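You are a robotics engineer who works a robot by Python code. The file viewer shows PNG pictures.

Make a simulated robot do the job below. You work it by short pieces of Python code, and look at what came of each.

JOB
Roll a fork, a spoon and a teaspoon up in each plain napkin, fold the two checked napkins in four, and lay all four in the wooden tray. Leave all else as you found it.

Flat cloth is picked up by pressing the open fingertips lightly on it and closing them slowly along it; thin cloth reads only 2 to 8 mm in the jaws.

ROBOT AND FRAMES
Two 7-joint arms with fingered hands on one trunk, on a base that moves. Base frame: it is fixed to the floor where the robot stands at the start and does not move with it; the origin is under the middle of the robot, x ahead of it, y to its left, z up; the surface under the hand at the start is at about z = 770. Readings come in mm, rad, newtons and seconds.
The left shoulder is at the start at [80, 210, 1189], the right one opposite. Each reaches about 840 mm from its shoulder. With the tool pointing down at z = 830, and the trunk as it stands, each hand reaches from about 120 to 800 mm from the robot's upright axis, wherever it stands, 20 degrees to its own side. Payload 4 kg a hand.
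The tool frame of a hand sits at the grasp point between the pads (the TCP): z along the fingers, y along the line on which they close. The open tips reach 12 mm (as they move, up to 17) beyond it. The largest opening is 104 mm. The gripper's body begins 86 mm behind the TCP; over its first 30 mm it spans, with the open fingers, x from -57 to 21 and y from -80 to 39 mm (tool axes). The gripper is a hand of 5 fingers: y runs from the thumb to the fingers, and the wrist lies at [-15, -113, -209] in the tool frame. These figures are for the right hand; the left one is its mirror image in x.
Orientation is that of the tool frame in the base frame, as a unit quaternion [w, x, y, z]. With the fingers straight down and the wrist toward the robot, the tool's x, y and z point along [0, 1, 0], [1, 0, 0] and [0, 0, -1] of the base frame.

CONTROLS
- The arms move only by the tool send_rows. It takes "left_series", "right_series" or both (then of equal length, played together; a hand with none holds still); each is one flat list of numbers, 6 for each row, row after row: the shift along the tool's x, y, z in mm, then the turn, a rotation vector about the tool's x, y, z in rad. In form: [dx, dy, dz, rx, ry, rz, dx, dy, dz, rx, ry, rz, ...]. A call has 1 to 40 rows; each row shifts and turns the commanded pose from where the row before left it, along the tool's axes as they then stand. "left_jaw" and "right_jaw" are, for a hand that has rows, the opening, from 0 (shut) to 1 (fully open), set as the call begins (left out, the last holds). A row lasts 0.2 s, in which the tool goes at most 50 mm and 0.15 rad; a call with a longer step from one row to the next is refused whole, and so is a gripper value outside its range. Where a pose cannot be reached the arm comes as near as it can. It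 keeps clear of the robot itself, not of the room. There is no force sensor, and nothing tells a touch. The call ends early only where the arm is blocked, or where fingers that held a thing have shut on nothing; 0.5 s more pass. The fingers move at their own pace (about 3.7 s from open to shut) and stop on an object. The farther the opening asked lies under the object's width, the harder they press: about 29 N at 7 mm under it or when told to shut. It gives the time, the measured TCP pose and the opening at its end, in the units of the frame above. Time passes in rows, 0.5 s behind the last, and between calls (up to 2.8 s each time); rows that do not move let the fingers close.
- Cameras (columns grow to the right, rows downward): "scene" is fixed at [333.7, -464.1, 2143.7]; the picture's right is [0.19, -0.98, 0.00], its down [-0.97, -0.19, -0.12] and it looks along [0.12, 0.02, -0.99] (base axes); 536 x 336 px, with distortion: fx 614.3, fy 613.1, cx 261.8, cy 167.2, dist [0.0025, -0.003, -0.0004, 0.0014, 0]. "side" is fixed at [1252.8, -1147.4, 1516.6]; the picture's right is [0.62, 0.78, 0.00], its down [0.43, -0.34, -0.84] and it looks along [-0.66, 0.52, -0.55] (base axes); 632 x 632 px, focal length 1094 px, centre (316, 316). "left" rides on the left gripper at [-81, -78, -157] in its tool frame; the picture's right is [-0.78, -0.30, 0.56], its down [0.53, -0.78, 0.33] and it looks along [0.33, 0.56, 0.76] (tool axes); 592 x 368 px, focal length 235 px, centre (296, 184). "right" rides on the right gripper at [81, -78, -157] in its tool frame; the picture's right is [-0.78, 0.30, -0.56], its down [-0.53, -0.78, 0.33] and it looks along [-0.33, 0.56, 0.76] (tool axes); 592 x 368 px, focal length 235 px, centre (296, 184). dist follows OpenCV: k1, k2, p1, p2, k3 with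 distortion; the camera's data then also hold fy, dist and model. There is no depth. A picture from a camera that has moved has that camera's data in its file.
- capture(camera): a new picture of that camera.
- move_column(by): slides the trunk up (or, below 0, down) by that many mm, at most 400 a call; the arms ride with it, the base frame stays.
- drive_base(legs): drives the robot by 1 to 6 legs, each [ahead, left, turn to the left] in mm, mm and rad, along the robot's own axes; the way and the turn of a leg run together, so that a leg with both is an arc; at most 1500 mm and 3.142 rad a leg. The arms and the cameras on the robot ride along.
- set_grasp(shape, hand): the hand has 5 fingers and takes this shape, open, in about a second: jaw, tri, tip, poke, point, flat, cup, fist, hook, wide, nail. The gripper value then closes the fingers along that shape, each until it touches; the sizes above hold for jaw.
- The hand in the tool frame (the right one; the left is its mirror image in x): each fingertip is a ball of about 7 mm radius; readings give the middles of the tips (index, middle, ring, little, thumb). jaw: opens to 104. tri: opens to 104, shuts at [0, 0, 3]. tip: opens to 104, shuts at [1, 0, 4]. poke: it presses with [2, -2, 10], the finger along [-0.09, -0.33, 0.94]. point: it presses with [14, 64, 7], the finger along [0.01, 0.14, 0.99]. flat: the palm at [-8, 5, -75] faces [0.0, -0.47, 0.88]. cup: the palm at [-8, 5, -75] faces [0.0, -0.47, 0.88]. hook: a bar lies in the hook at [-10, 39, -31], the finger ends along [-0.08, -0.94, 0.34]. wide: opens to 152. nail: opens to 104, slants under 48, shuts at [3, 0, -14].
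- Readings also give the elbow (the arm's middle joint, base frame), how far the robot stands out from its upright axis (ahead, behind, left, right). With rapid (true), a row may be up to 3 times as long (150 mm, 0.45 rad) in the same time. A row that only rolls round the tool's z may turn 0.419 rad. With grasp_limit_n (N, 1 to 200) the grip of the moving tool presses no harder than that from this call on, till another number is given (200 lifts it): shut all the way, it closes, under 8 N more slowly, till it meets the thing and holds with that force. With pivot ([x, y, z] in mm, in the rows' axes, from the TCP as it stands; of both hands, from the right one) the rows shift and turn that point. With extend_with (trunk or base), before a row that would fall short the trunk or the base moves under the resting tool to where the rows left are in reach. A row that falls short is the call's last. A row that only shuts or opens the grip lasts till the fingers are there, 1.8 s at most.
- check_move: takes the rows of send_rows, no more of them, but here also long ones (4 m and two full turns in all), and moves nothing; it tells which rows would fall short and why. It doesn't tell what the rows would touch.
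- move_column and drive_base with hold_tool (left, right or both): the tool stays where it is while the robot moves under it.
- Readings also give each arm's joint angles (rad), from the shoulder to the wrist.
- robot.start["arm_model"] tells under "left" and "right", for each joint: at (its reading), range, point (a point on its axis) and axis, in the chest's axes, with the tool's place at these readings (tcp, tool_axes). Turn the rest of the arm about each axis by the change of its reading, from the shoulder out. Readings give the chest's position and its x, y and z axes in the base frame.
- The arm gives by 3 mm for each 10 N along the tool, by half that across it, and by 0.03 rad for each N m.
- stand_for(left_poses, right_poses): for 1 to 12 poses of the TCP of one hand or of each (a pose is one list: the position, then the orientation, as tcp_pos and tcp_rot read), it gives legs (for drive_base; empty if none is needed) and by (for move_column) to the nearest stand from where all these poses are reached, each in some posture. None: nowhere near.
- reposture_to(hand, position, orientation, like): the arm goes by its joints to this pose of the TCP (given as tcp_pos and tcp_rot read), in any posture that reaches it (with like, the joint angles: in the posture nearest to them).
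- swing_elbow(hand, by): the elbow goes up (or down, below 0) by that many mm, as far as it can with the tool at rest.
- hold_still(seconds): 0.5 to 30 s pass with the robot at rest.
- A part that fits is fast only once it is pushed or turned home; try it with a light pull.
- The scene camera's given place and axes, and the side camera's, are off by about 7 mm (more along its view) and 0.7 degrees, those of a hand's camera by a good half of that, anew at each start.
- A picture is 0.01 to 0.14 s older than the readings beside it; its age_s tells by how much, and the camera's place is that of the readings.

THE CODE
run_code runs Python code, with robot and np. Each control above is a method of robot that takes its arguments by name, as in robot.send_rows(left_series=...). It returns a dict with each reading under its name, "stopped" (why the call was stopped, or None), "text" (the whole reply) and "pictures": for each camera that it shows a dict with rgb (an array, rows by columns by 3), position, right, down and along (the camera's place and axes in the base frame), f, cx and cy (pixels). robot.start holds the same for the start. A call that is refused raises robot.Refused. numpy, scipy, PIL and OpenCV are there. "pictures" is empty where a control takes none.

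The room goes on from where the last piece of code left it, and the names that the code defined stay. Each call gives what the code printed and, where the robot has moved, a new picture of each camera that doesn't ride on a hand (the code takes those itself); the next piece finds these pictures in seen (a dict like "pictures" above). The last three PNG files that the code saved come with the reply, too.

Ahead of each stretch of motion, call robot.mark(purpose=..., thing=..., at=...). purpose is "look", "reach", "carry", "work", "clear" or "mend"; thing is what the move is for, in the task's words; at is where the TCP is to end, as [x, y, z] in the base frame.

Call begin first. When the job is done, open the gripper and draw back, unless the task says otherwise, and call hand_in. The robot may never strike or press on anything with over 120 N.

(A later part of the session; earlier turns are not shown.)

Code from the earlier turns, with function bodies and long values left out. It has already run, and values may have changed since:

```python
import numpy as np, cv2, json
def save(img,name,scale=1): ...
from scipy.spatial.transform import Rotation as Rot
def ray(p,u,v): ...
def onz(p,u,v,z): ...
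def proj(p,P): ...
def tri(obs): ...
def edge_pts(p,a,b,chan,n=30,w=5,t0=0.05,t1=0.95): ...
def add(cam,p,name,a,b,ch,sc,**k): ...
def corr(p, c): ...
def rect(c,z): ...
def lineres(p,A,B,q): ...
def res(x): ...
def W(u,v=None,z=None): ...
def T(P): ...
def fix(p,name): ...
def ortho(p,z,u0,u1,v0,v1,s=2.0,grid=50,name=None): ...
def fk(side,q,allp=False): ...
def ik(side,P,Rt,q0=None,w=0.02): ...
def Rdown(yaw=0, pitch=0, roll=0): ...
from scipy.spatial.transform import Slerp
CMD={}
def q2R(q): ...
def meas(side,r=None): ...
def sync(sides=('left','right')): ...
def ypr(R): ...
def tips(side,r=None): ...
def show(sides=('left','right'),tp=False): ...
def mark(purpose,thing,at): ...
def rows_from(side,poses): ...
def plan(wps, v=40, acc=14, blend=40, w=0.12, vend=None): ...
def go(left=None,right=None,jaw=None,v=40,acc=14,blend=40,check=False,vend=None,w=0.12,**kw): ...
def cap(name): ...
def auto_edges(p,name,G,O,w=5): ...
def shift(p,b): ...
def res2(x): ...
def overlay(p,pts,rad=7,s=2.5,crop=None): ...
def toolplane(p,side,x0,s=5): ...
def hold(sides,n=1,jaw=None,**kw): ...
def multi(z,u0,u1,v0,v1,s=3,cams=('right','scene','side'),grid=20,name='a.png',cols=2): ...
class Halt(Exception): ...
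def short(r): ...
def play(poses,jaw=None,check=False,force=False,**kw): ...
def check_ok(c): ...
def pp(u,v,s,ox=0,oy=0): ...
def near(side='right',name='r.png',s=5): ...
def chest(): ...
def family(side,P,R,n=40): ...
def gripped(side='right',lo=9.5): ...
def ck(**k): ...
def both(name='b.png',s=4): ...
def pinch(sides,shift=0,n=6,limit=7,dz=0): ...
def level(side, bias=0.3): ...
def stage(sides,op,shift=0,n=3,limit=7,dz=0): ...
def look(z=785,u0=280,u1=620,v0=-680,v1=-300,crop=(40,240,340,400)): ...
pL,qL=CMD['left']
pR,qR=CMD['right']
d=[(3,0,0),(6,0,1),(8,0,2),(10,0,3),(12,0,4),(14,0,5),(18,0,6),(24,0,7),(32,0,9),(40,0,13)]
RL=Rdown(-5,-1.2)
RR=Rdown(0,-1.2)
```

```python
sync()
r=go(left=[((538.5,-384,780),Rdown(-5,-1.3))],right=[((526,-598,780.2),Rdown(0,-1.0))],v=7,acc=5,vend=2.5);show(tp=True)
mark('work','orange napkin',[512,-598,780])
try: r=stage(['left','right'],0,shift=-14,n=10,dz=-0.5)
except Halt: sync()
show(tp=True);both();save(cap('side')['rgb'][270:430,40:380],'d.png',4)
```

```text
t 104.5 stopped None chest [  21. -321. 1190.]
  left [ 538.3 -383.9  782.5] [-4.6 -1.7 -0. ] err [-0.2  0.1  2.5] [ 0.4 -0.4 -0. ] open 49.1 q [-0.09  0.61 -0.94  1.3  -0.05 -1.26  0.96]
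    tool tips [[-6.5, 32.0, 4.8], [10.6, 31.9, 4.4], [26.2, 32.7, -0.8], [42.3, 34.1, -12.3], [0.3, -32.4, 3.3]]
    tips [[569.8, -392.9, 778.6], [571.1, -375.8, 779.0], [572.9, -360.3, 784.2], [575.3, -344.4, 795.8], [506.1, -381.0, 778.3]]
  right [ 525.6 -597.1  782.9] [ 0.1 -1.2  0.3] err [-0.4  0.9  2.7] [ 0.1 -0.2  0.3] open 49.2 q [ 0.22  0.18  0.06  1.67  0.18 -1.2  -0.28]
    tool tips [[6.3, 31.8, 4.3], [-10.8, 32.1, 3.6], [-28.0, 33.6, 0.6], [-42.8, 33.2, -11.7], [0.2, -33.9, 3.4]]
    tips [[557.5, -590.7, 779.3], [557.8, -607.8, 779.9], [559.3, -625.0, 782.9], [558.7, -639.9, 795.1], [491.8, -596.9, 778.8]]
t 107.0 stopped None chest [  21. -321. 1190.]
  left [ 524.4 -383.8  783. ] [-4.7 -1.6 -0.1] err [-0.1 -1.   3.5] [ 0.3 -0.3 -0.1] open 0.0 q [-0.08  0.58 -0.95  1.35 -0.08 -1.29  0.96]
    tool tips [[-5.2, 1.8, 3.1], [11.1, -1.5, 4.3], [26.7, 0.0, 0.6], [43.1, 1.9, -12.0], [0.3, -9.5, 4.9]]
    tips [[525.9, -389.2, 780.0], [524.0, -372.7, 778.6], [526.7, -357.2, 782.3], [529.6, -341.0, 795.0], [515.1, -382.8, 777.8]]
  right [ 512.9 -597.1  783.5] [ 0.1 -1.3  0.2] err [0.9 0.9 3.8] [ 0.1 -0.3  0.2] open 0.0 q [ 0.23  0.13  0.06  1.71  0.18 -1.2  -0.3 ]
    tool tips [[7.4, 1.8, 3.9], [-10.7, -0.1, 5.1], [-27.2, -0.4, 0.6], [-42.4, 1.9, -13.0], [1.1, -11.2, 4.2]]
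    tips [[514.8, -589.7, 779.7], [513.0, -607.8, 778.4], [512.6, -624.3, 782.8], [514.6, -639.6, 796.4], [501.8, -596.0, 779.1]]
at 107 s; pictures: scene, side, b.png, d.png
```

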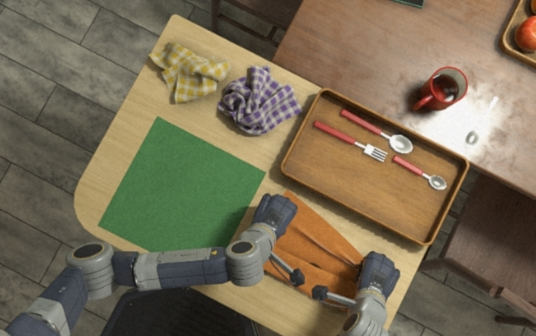

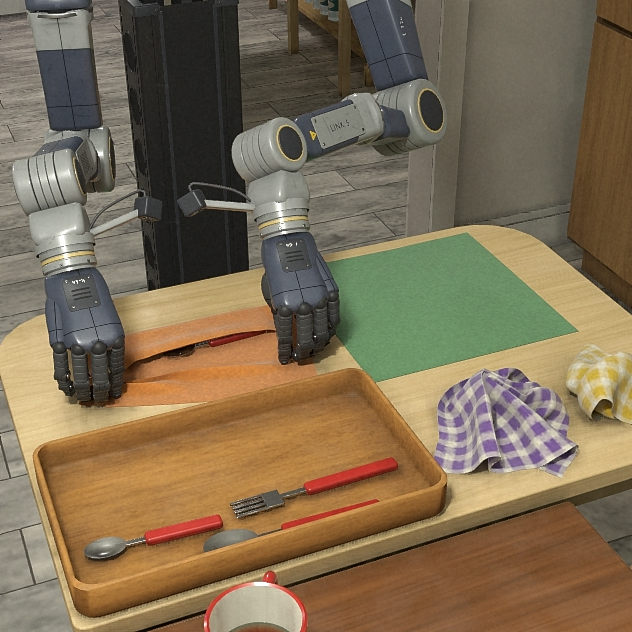

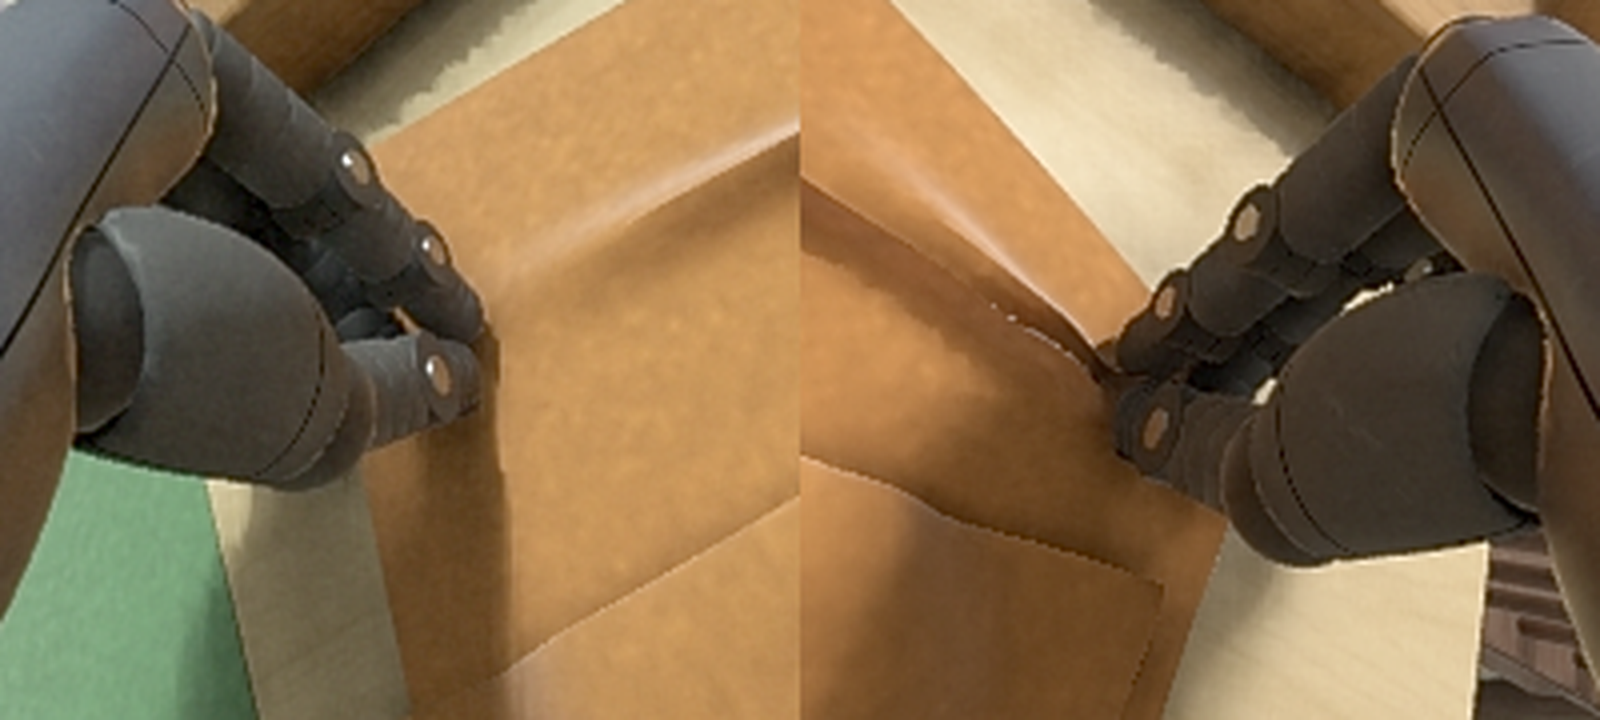

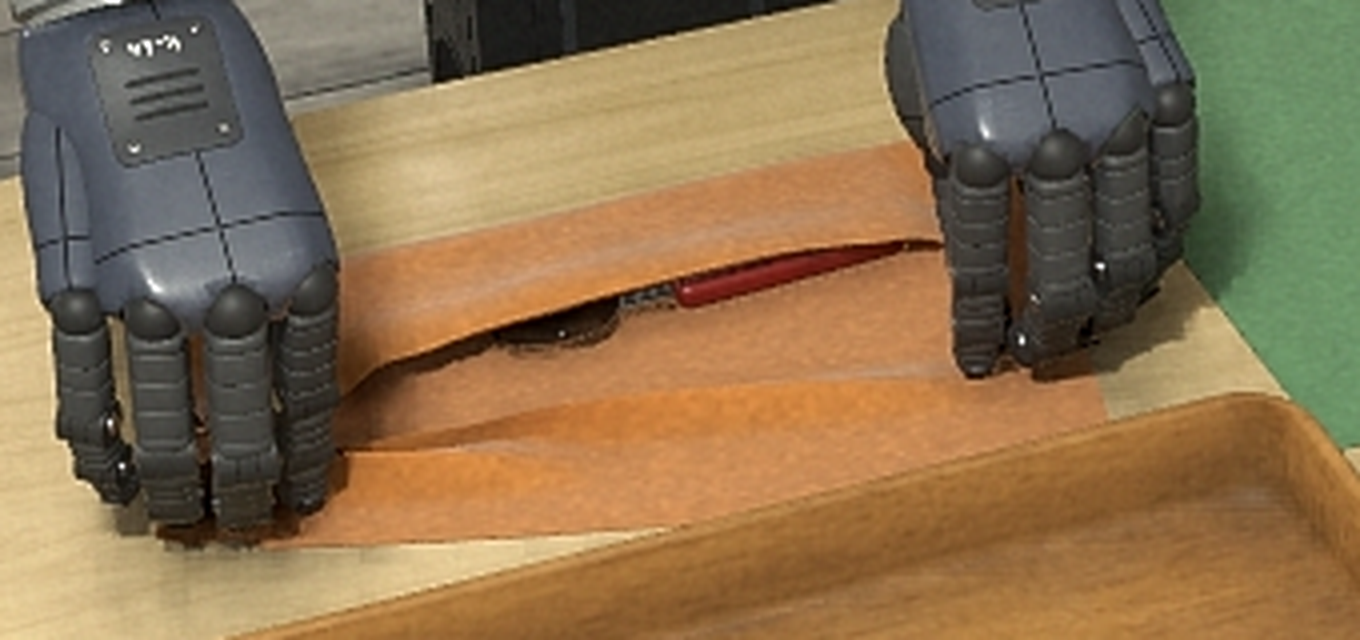

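```python
mark('mend','orange napkin',[512,-597,796])
pR,qR=CMD['right'];RL=Rdown(-5,1.2);pL,qL=CMD['left']
sl=Slerp([0,1],Rot.from_matrix([qL,RL]))
psL=[(np.array(p),sl(min(1,k/4)).as_matrix()) for k,p in enumerate([(524.5,-384,785),(525,-384,790),(528,-384,794),(533,-384,796),(538,-384,796),(541,-384,796),(541,-384,795),(541,-384,794),(541,-384,793)])]
psR=[(pR+[0,0,min(k*2.5,17)],qR) for k in range(1,10)]
r=play({'left':psL,'right':psR},jaw={'left':52});show(tp=True)
both();save(cap('side')['rgb'][270:430,40:380],'d.png',4)
multi(771.5,440,620,-660,-320,2.5,cams=('left','right'),cols=2)
```

```text
t 109.4 stopped None chest [  23. -322. 1190.]
  left [ 541.2 -384.2  792.9] [-4.7  0.8  0. ] err [ 0.2 -0.2 -0.1] [ 0.3 -0.4  0. ] open 51.7 q [-0.11  0.65 -0.9   1.3   0.01 -1.32  0.92]
    tool tips [[-6.4, 32.5, 4.3], [11.1, 33.6, 3.4], [26.9, 33.8, 0.1], [42.7, 35.8, -12.7], [0.3, -34.0, 3.6]]
    tips [[573.0, -393.2, 788.1], [575.5, -375.9, 789.0], [577.1, -360.1, 792.3], [580.6, -344.6, 805.1], [507.3, -381.1, 789.8]]
  right [ 512.  -597.4  796.6] [ 0.1 -1.2  0.3] err [-0.   0.6 -0.1] [ 0.1 -0.2  0.3] open 0.0 q [ 0.23  0.14  0.06  1.75  0.18 -1.25 -0.29]
    tool tips [[7.0, 0.4, 3.1], [-11.4, -0.8, 4.5], [-27.2, -0.4, 0.6], [-42.4, 1.9, -13.0], [0.4, -12.2, 4.1]]
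    tips [[512.4, -590.4, 793.5], [511.3, -608.8, 792.0], [511.7, -624.6, 795.9], [513.7, -639.9, 809.5], [499.9, -597.0, 792.2]]
at 109 s; pictures: scene, side, b.png, d.png, a.png
```

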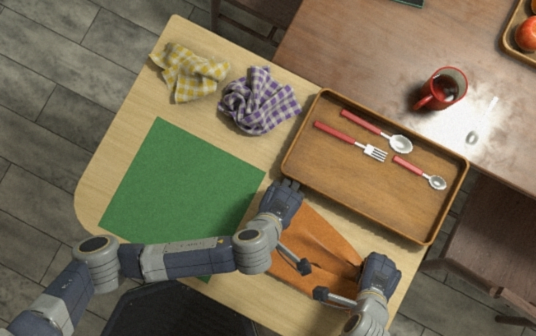

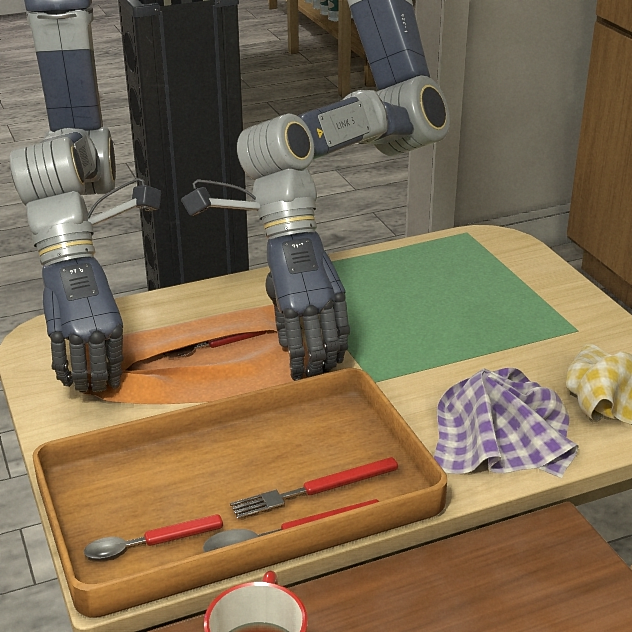

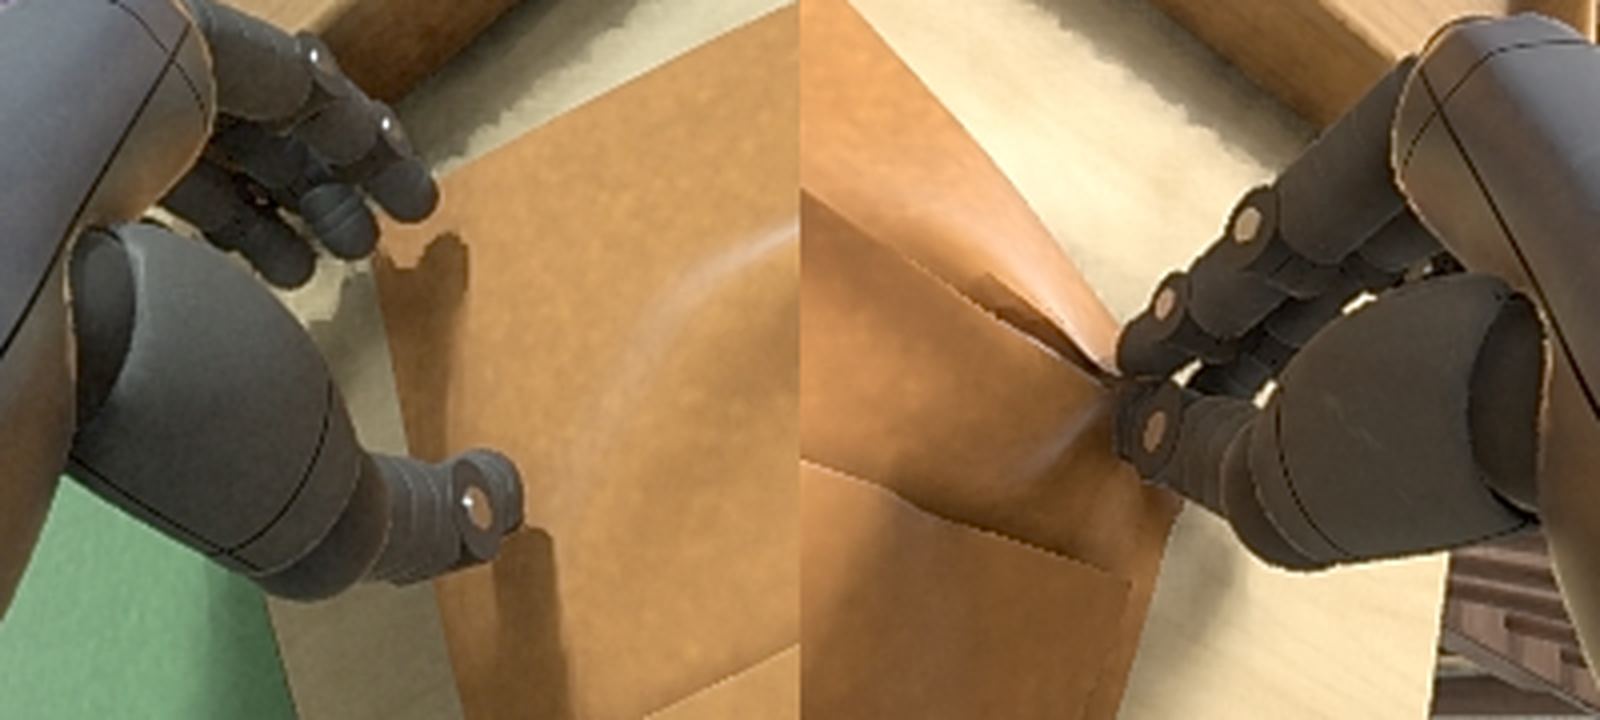

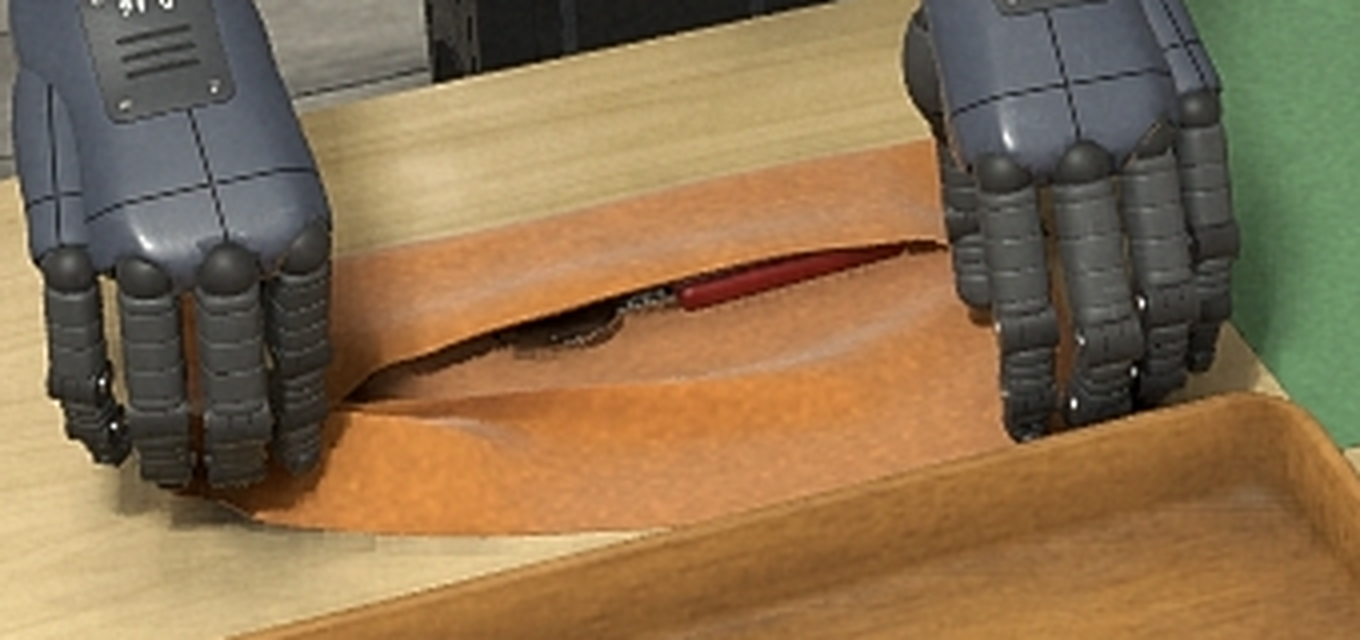

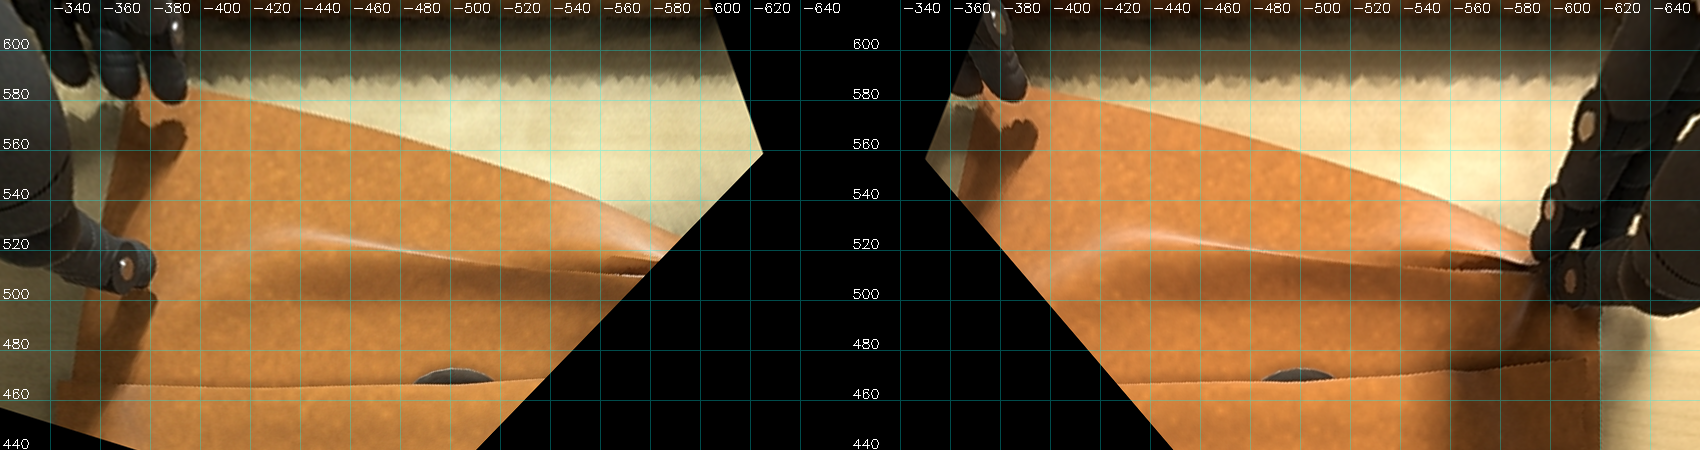

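```python
sync(['left'])
r=go(left=[((543,-393,788),Rdown(-9,0.8)),((543,-393,779.8),Rdown(-9,0.8))],v=6,acc=4,vend=2.5,blend=3);show(['left'],True)
try: r=stage(['left'],0,shift=-18,n=10,dz=-0.3)
except Halt: sync(['left'])
show(['left'],True);both();save(cap('side')['rgb'][270:430,40:380],'d.png',4)
```

```text
t 110.6 stopped None chest [  22. -321. 1190.]
  left [ 543.4 -393.4  782.6] [-8.7  0.7  0. ] err [ 0.4 -0.4  2.8] [ 0.3 -0.1  0. ] open 51.7 q [-0.12  0.66 -0.91  1.25  0.04 -1.24  0.86]
    tool tips [[-6.4, 32.5, 4.3], [11.1, 33.6, 3.4], [26.9, 33.8, 0.1], [42.7, 35.8, -12.7], [0.3, -34.0, 3.6]]
    tips [[574.5, -404.6, 777.9], [578.2, -387.5, 778.8], [580.8, -371.9, 782.1], [585.4, -356.6, 794.9], [509.8, -388.0, 779.4]]
t 113.0 stopped None chest [  22. -322. 1188.]
  left [ 526.1 -391.1  783. ] [-8.8  0.7 -0.1] err [ 0.9 -1.   3.5] [ 0.2 -0.1 -0.1] open 0.0 q [-0.08  0.62 -0.95  1.32  0.02 -1.28  0.88]
    tool tips [[-7.1, 4.2, 3.8], [11.3, 3.0, 4.8], [27.1, -0.5, 0.9], [43.0, 1.9, -12.3], [0.0, -9.8, 4.3]]
    tips [[529.2, -398.8, 779.2], [530.8, -380.4, 778.1], [529.8, -364.3, 782.1], [534.8, -348.9, 795.2], [516.4, -389.6, 778.8]]
at 113 s; pictures: scene, side, b.png, d.png
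```

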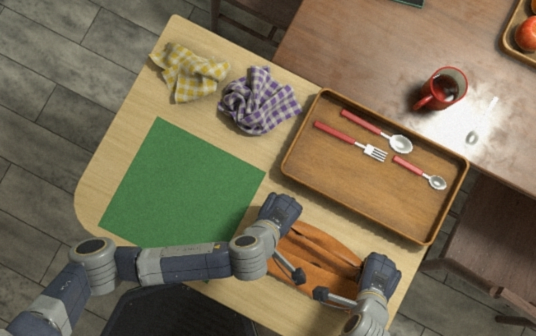

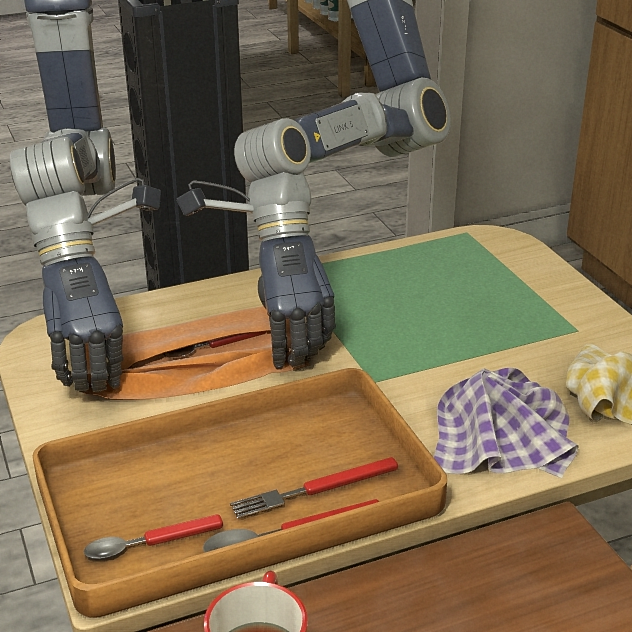

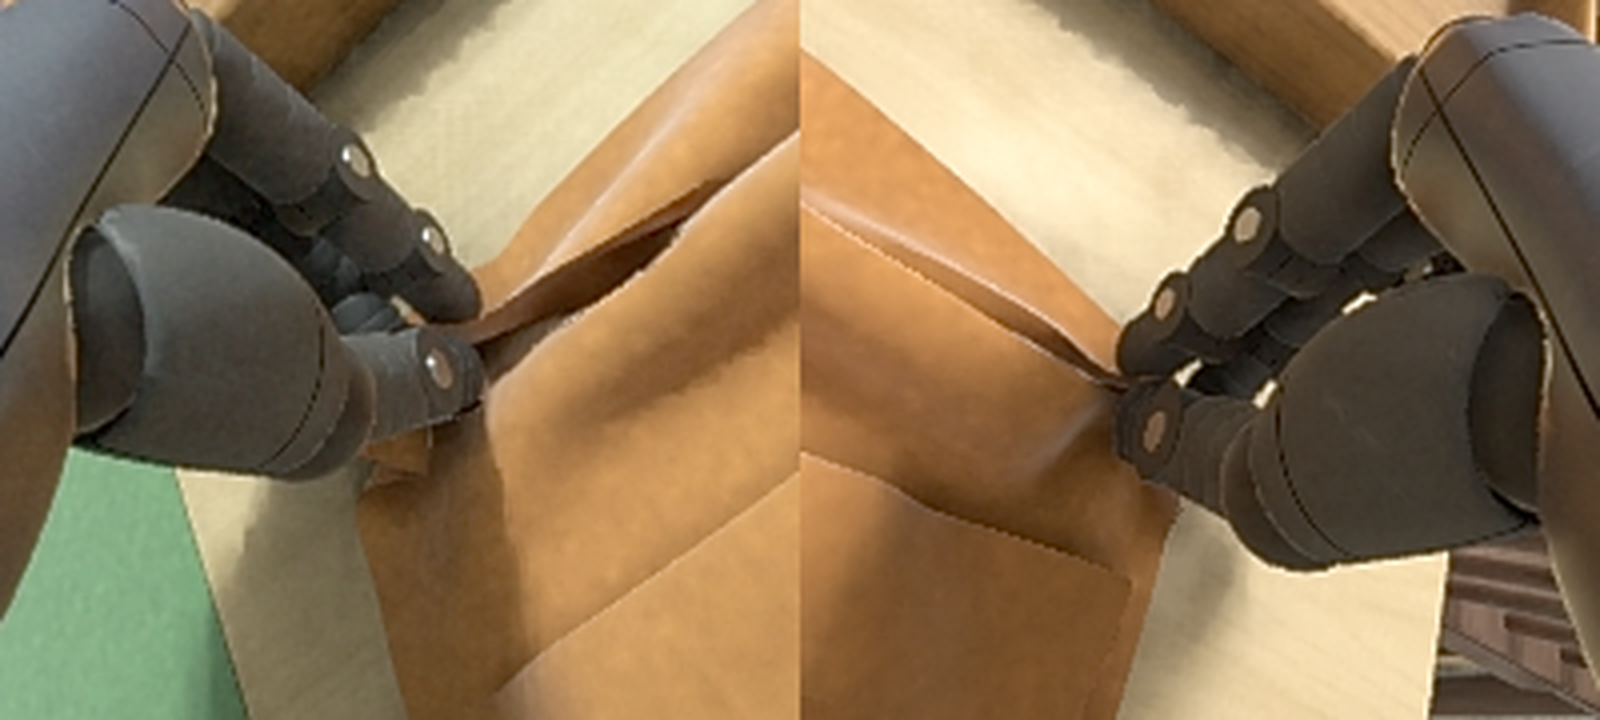

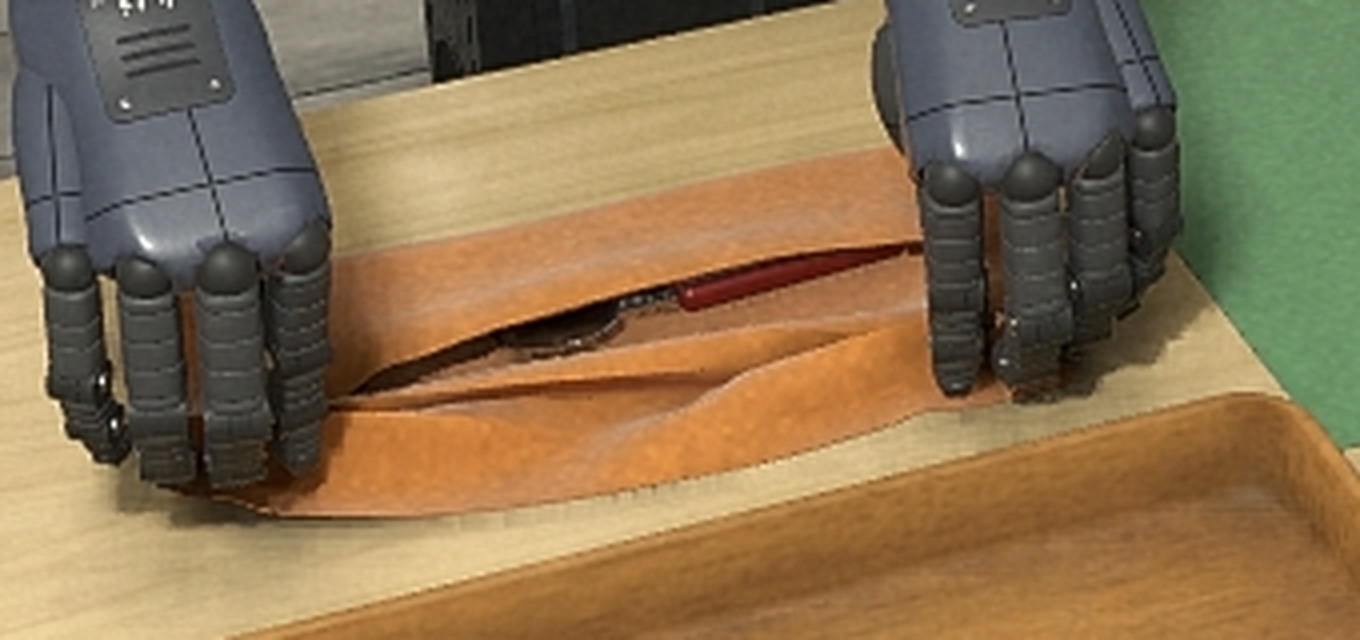

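```python
mark('work','orange napkin',[445,-597,815])
r=go(left=[((522,-390,806),Rdown(-8,-2)),((488,-385,828),Rdown(-7,-12)),((445,-380,818),Rdown(-6,-22))],
     right=[((510,-597,808),Rdown(0,-3)),((486,-597,824),Rdown(1,-12)),((448,-595,816),Rdown(2,-22))],v=10,acc=4,blend=18,w=0.07)
show(tp=True);look(crop=(40,250,380,420))
```

```text
t 116.1 stopped None chest [  21. -321. 1188.]
  left [ 444.5 -380.4  818. ] [ -6.  -21.9   0.1] err [-0.5 -0.4  0. ] [0.  0.1 0.1] open 0.0 q [ 0.1   0.14 -1.18  1.72 -0.74 -1.2   1.07]
    tool tips [[-7.4, 3.8, 5.0], [11.0, 2.9, 4.4], [27.1, -0.5, 0.9], [43.0, 1.9, -12.3], [0.2, -8.7, 3.5]]
    tips [[449.1, -388.3, 814.8], [450.0, -369.9, 815.0], [447.2, -353.4, 817.0], [446.1, -337.4, 830.2], [437.8, -379.5, 811.5]]
  right [ 447.7 -594.5  815.6] [  2.2 -22.2   0.1] err [-0.3  0.5 -0.4] [ 0.2 -0.2  0.1] open 0.0 q [ 0.28 -0.32  0.16  2.01  0.62 -0.79 -0.66]
    tool tips [[7.0, 0.4, 3.1], [-11.4, -0.8, 4.5], [-27.2, -0.4, 0.6], [-42.4, 1.9, -13.0], [0.4, -12.2, 4.1]]
    tips [[449.0, -587.5, 812.9], [449.1, -605.9, 811.1], [448.6, -621.7, 814.9], [446.2, -637.0, 828.3], [438.0, -594.5, 807.2]]
at 116 s; pictures: scene, side, a.png, d.png, b.png
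```

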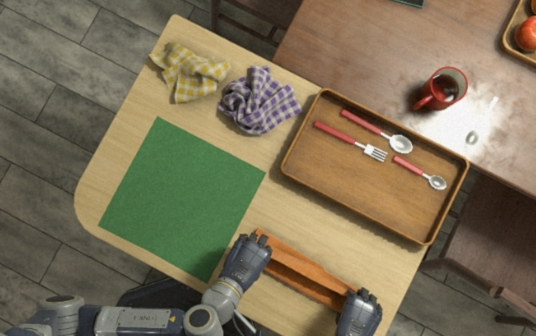

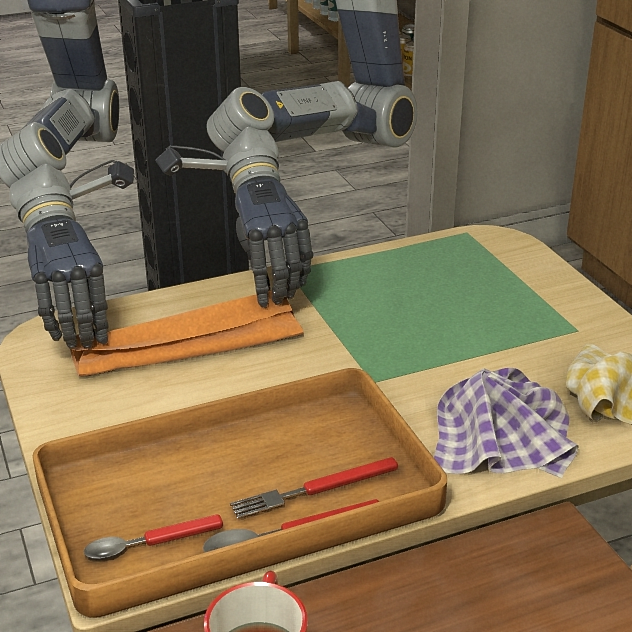

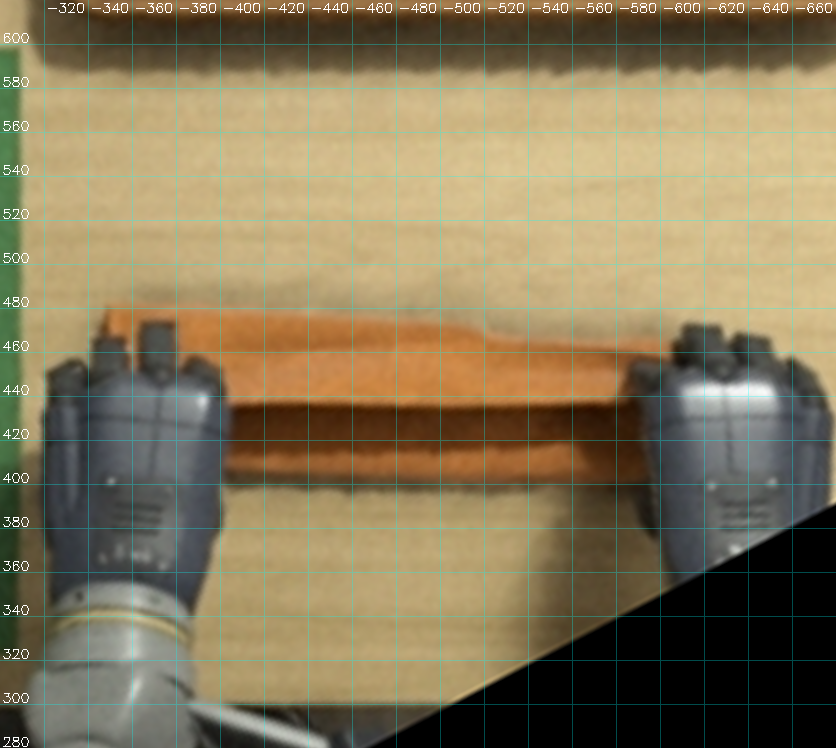

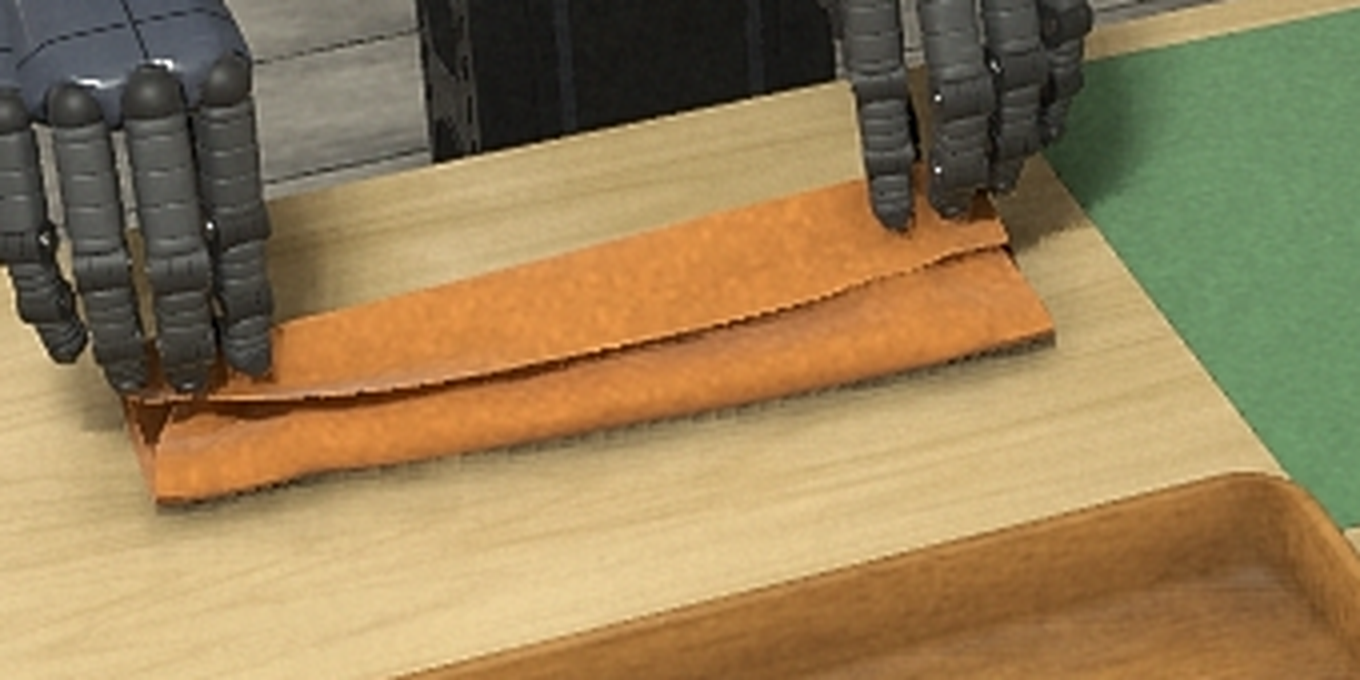

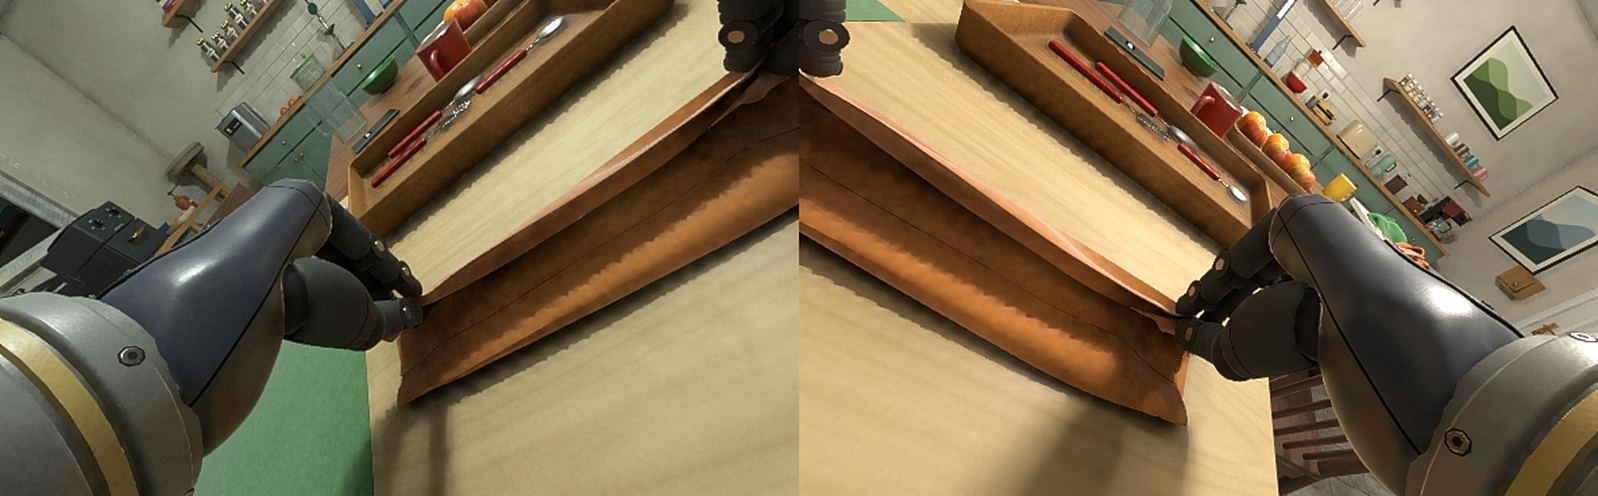

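```python
mark('work','orange napkin',[410,-592,803])
r=go(left=[((415,-378,810),Rdown(-6,-25)),((396,-377,802),Rdown(-6,-25))],
     right=[((425,-593,810),Rdown(2,-25)),((410,-591,803),Rdown(2,-25))],v=8,acc=4,blend=10,w=0.07)
show(tp=True);look(crop=(40,250,380,420))
```

```text
t 118.1 stopped None chest [  21. -321. 1189.]
  left [ 394.9 -377.   802.7] [ -6.  -24.8   0.2] err [-1.1 -0.   0.7] [0.  0.2 0.2] open 0.0 q [ 0.18 -0.2  -1.16  1.75 -1.08 -1.    1.07]
    tool tips [[-7.4, 3.8, 5.0], [11.0, 2.9, 4.4], [27.1, -0.5, 0.9], [43.0, 1.9, -12.3], [0.2, -8.7, 3.5]]
    tips [[399.6, -385.0, 799.7], [400.5, -366.5, 800.0], [397.6, -350.1, 801.8], [395.9, -333.9, 814.8], [388.5, -376.1, 795.9]]
  right [ 408.7 -590.5  803.1] [  2.  -25.    0.1] err [-1.3  0.5  0.1] [0.  0.  0.1] open 0.0 q [ 0.25 -0.51  0.22  2.03  0.85 -0.64 -0.87]
    tool tips [[7.0, 0.4, 3.1], [-11.4, -0.8, 4.5], [-27.2, -0.4, 0.6], [-42.4, 1.9, -13.0], [0.4, -12.2, 4.1]]
    tips [[410.2, -583.4, 800.5], [410.3, -601.8, 798.7], [409.6, -617.6, 802.3], [406.5, -633.0, 815.6], [399.4, -590.4, 794.2]]
at 118 s; pictures: scene, side, a.png, d.png, b.png
```

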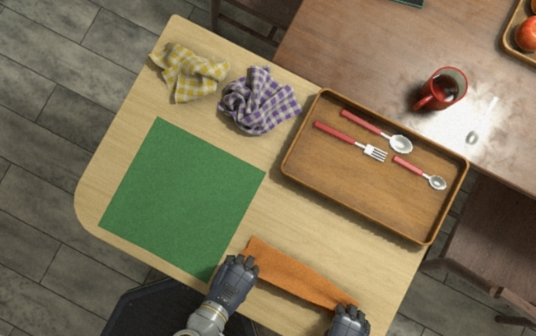

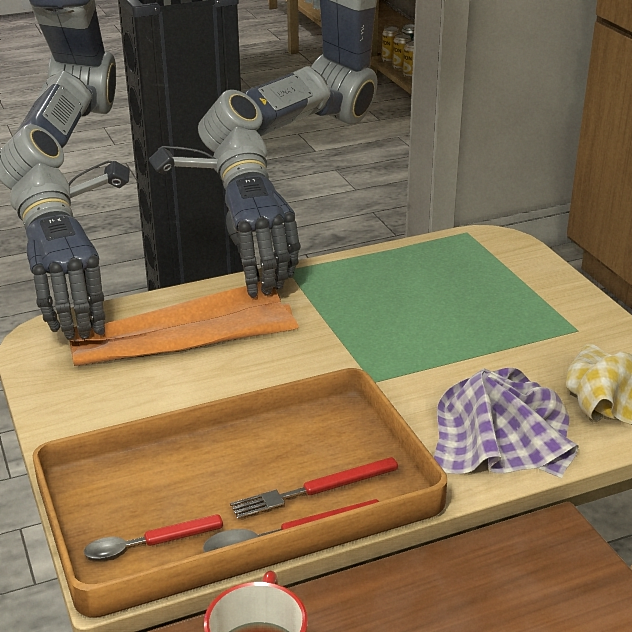

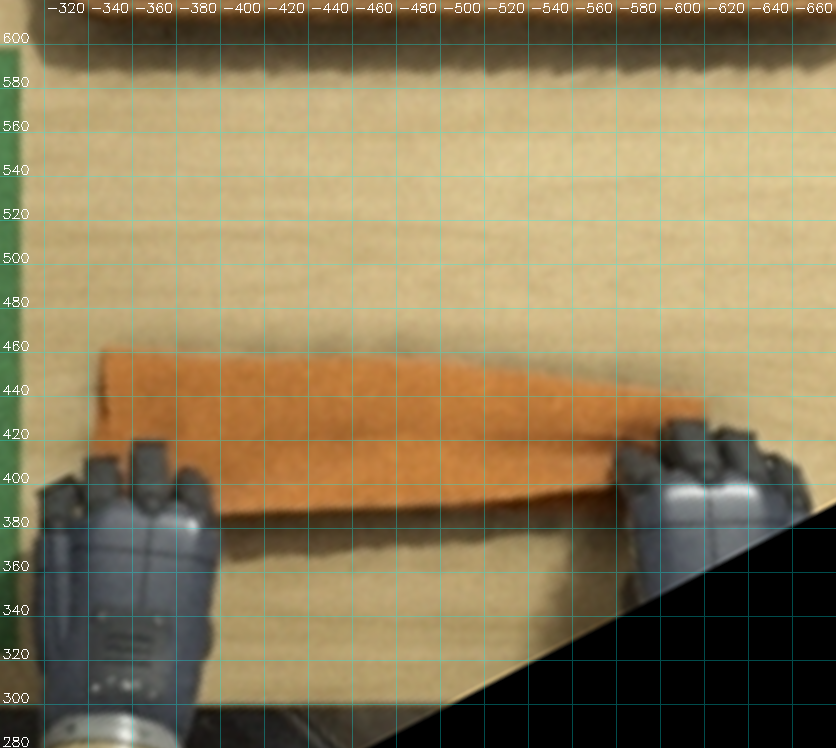

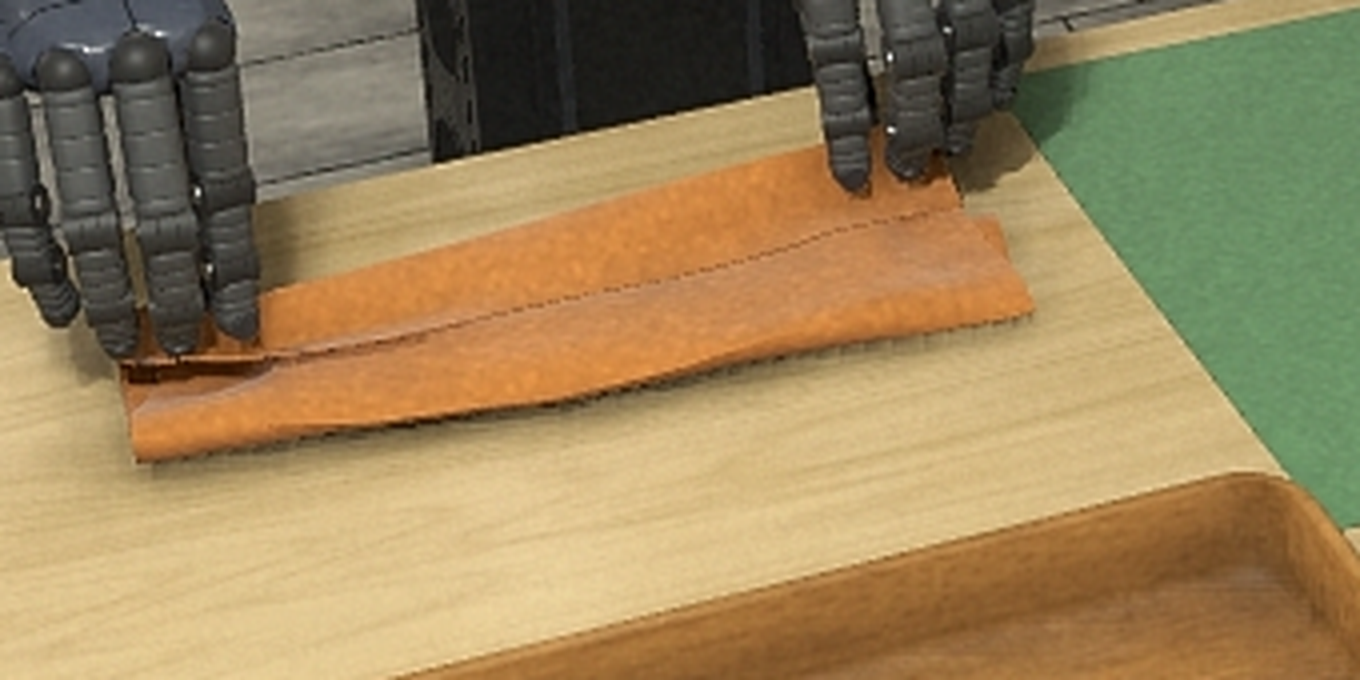

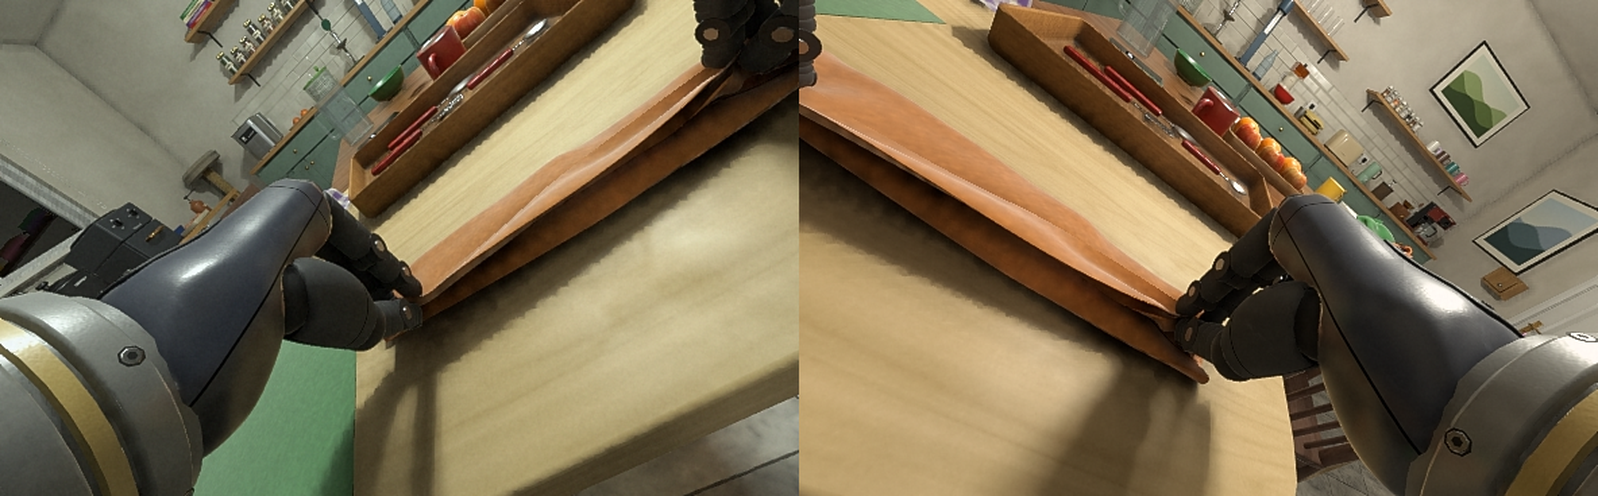

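```python
r=go(left=[((387,-377,800),None)],right=[((405,-591,801),None)],v=5,acc=4)
mark('clear','orange napkin',[362,-591,816])
pL,qL=CMD['left'];pR,qR=CMD['right']
d=[(-2,0,0),(-4,0,1),(-6,0,2),(-8,0,3),(-10,0,4),(-13,0,5),(-18,0,6),(-25,0,8),(-34,0,11),(-43,0,16)]
r=play({'left':[(pL+np.array(a),qL) for a in d],'right':[(pR+np.array(a),qR) for a in d]},jaw={'left':60,'right':60})
show(tp=True);look(crop=(40,250,380,420))
```

```text
t 122.0 stopped None chest [  20. -321. 1189.]
  left [ 343.4 -376.4  816.6] [ -6.  -24.7   0.3] err [-0.6  0.6  0.6] [0.  0.3 0.3] open 61.2 q [ 0.07 -0.37 -1.1   1.84 -1.24 -1.02  1.09]
    tool tips [[-6.3, 36.5, 4.2], [11.5, 37.1, 3.4], [28.4, 38.0, 0.4], [42.3, 39.1, -12.5], [-0.9, -37.6, 2.6]]
    tips [[377.4, -386.3, 828.0], [379.5, -368.6, 829.0], [380.8, -351.8, 832.2], [377.9, -337.6, 844.5], [310.4, -373.8, 798.5]]
  right [ 360.5 -590.1  817.2] [  2.1 -25.    0.1] err [-1.5  0.9  0.2] [0.1 0.  0.1] open 59.9 q [ 0.24 -0.7   0.29  2.14  1.04 -0.62 -1.  ]
    tool tips [[6.5, 37.7, 4.1], [-10.7, 37.5, 3.3], [-28.2, 37.7, 0.2], [-43.1, 40.4, -12.6], [-0.1, -37.5, 2.6]]
    tips [[396.1, -582.3, 829.4], [396.3, -599.5, 830.0], [395.8, -617.0, 832.9], [393.4, -632.0, 845.6], [327.7, -591.4, 799.0]]
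at 122 s; pictures: scene, side, a.png, d.png, b.png
```

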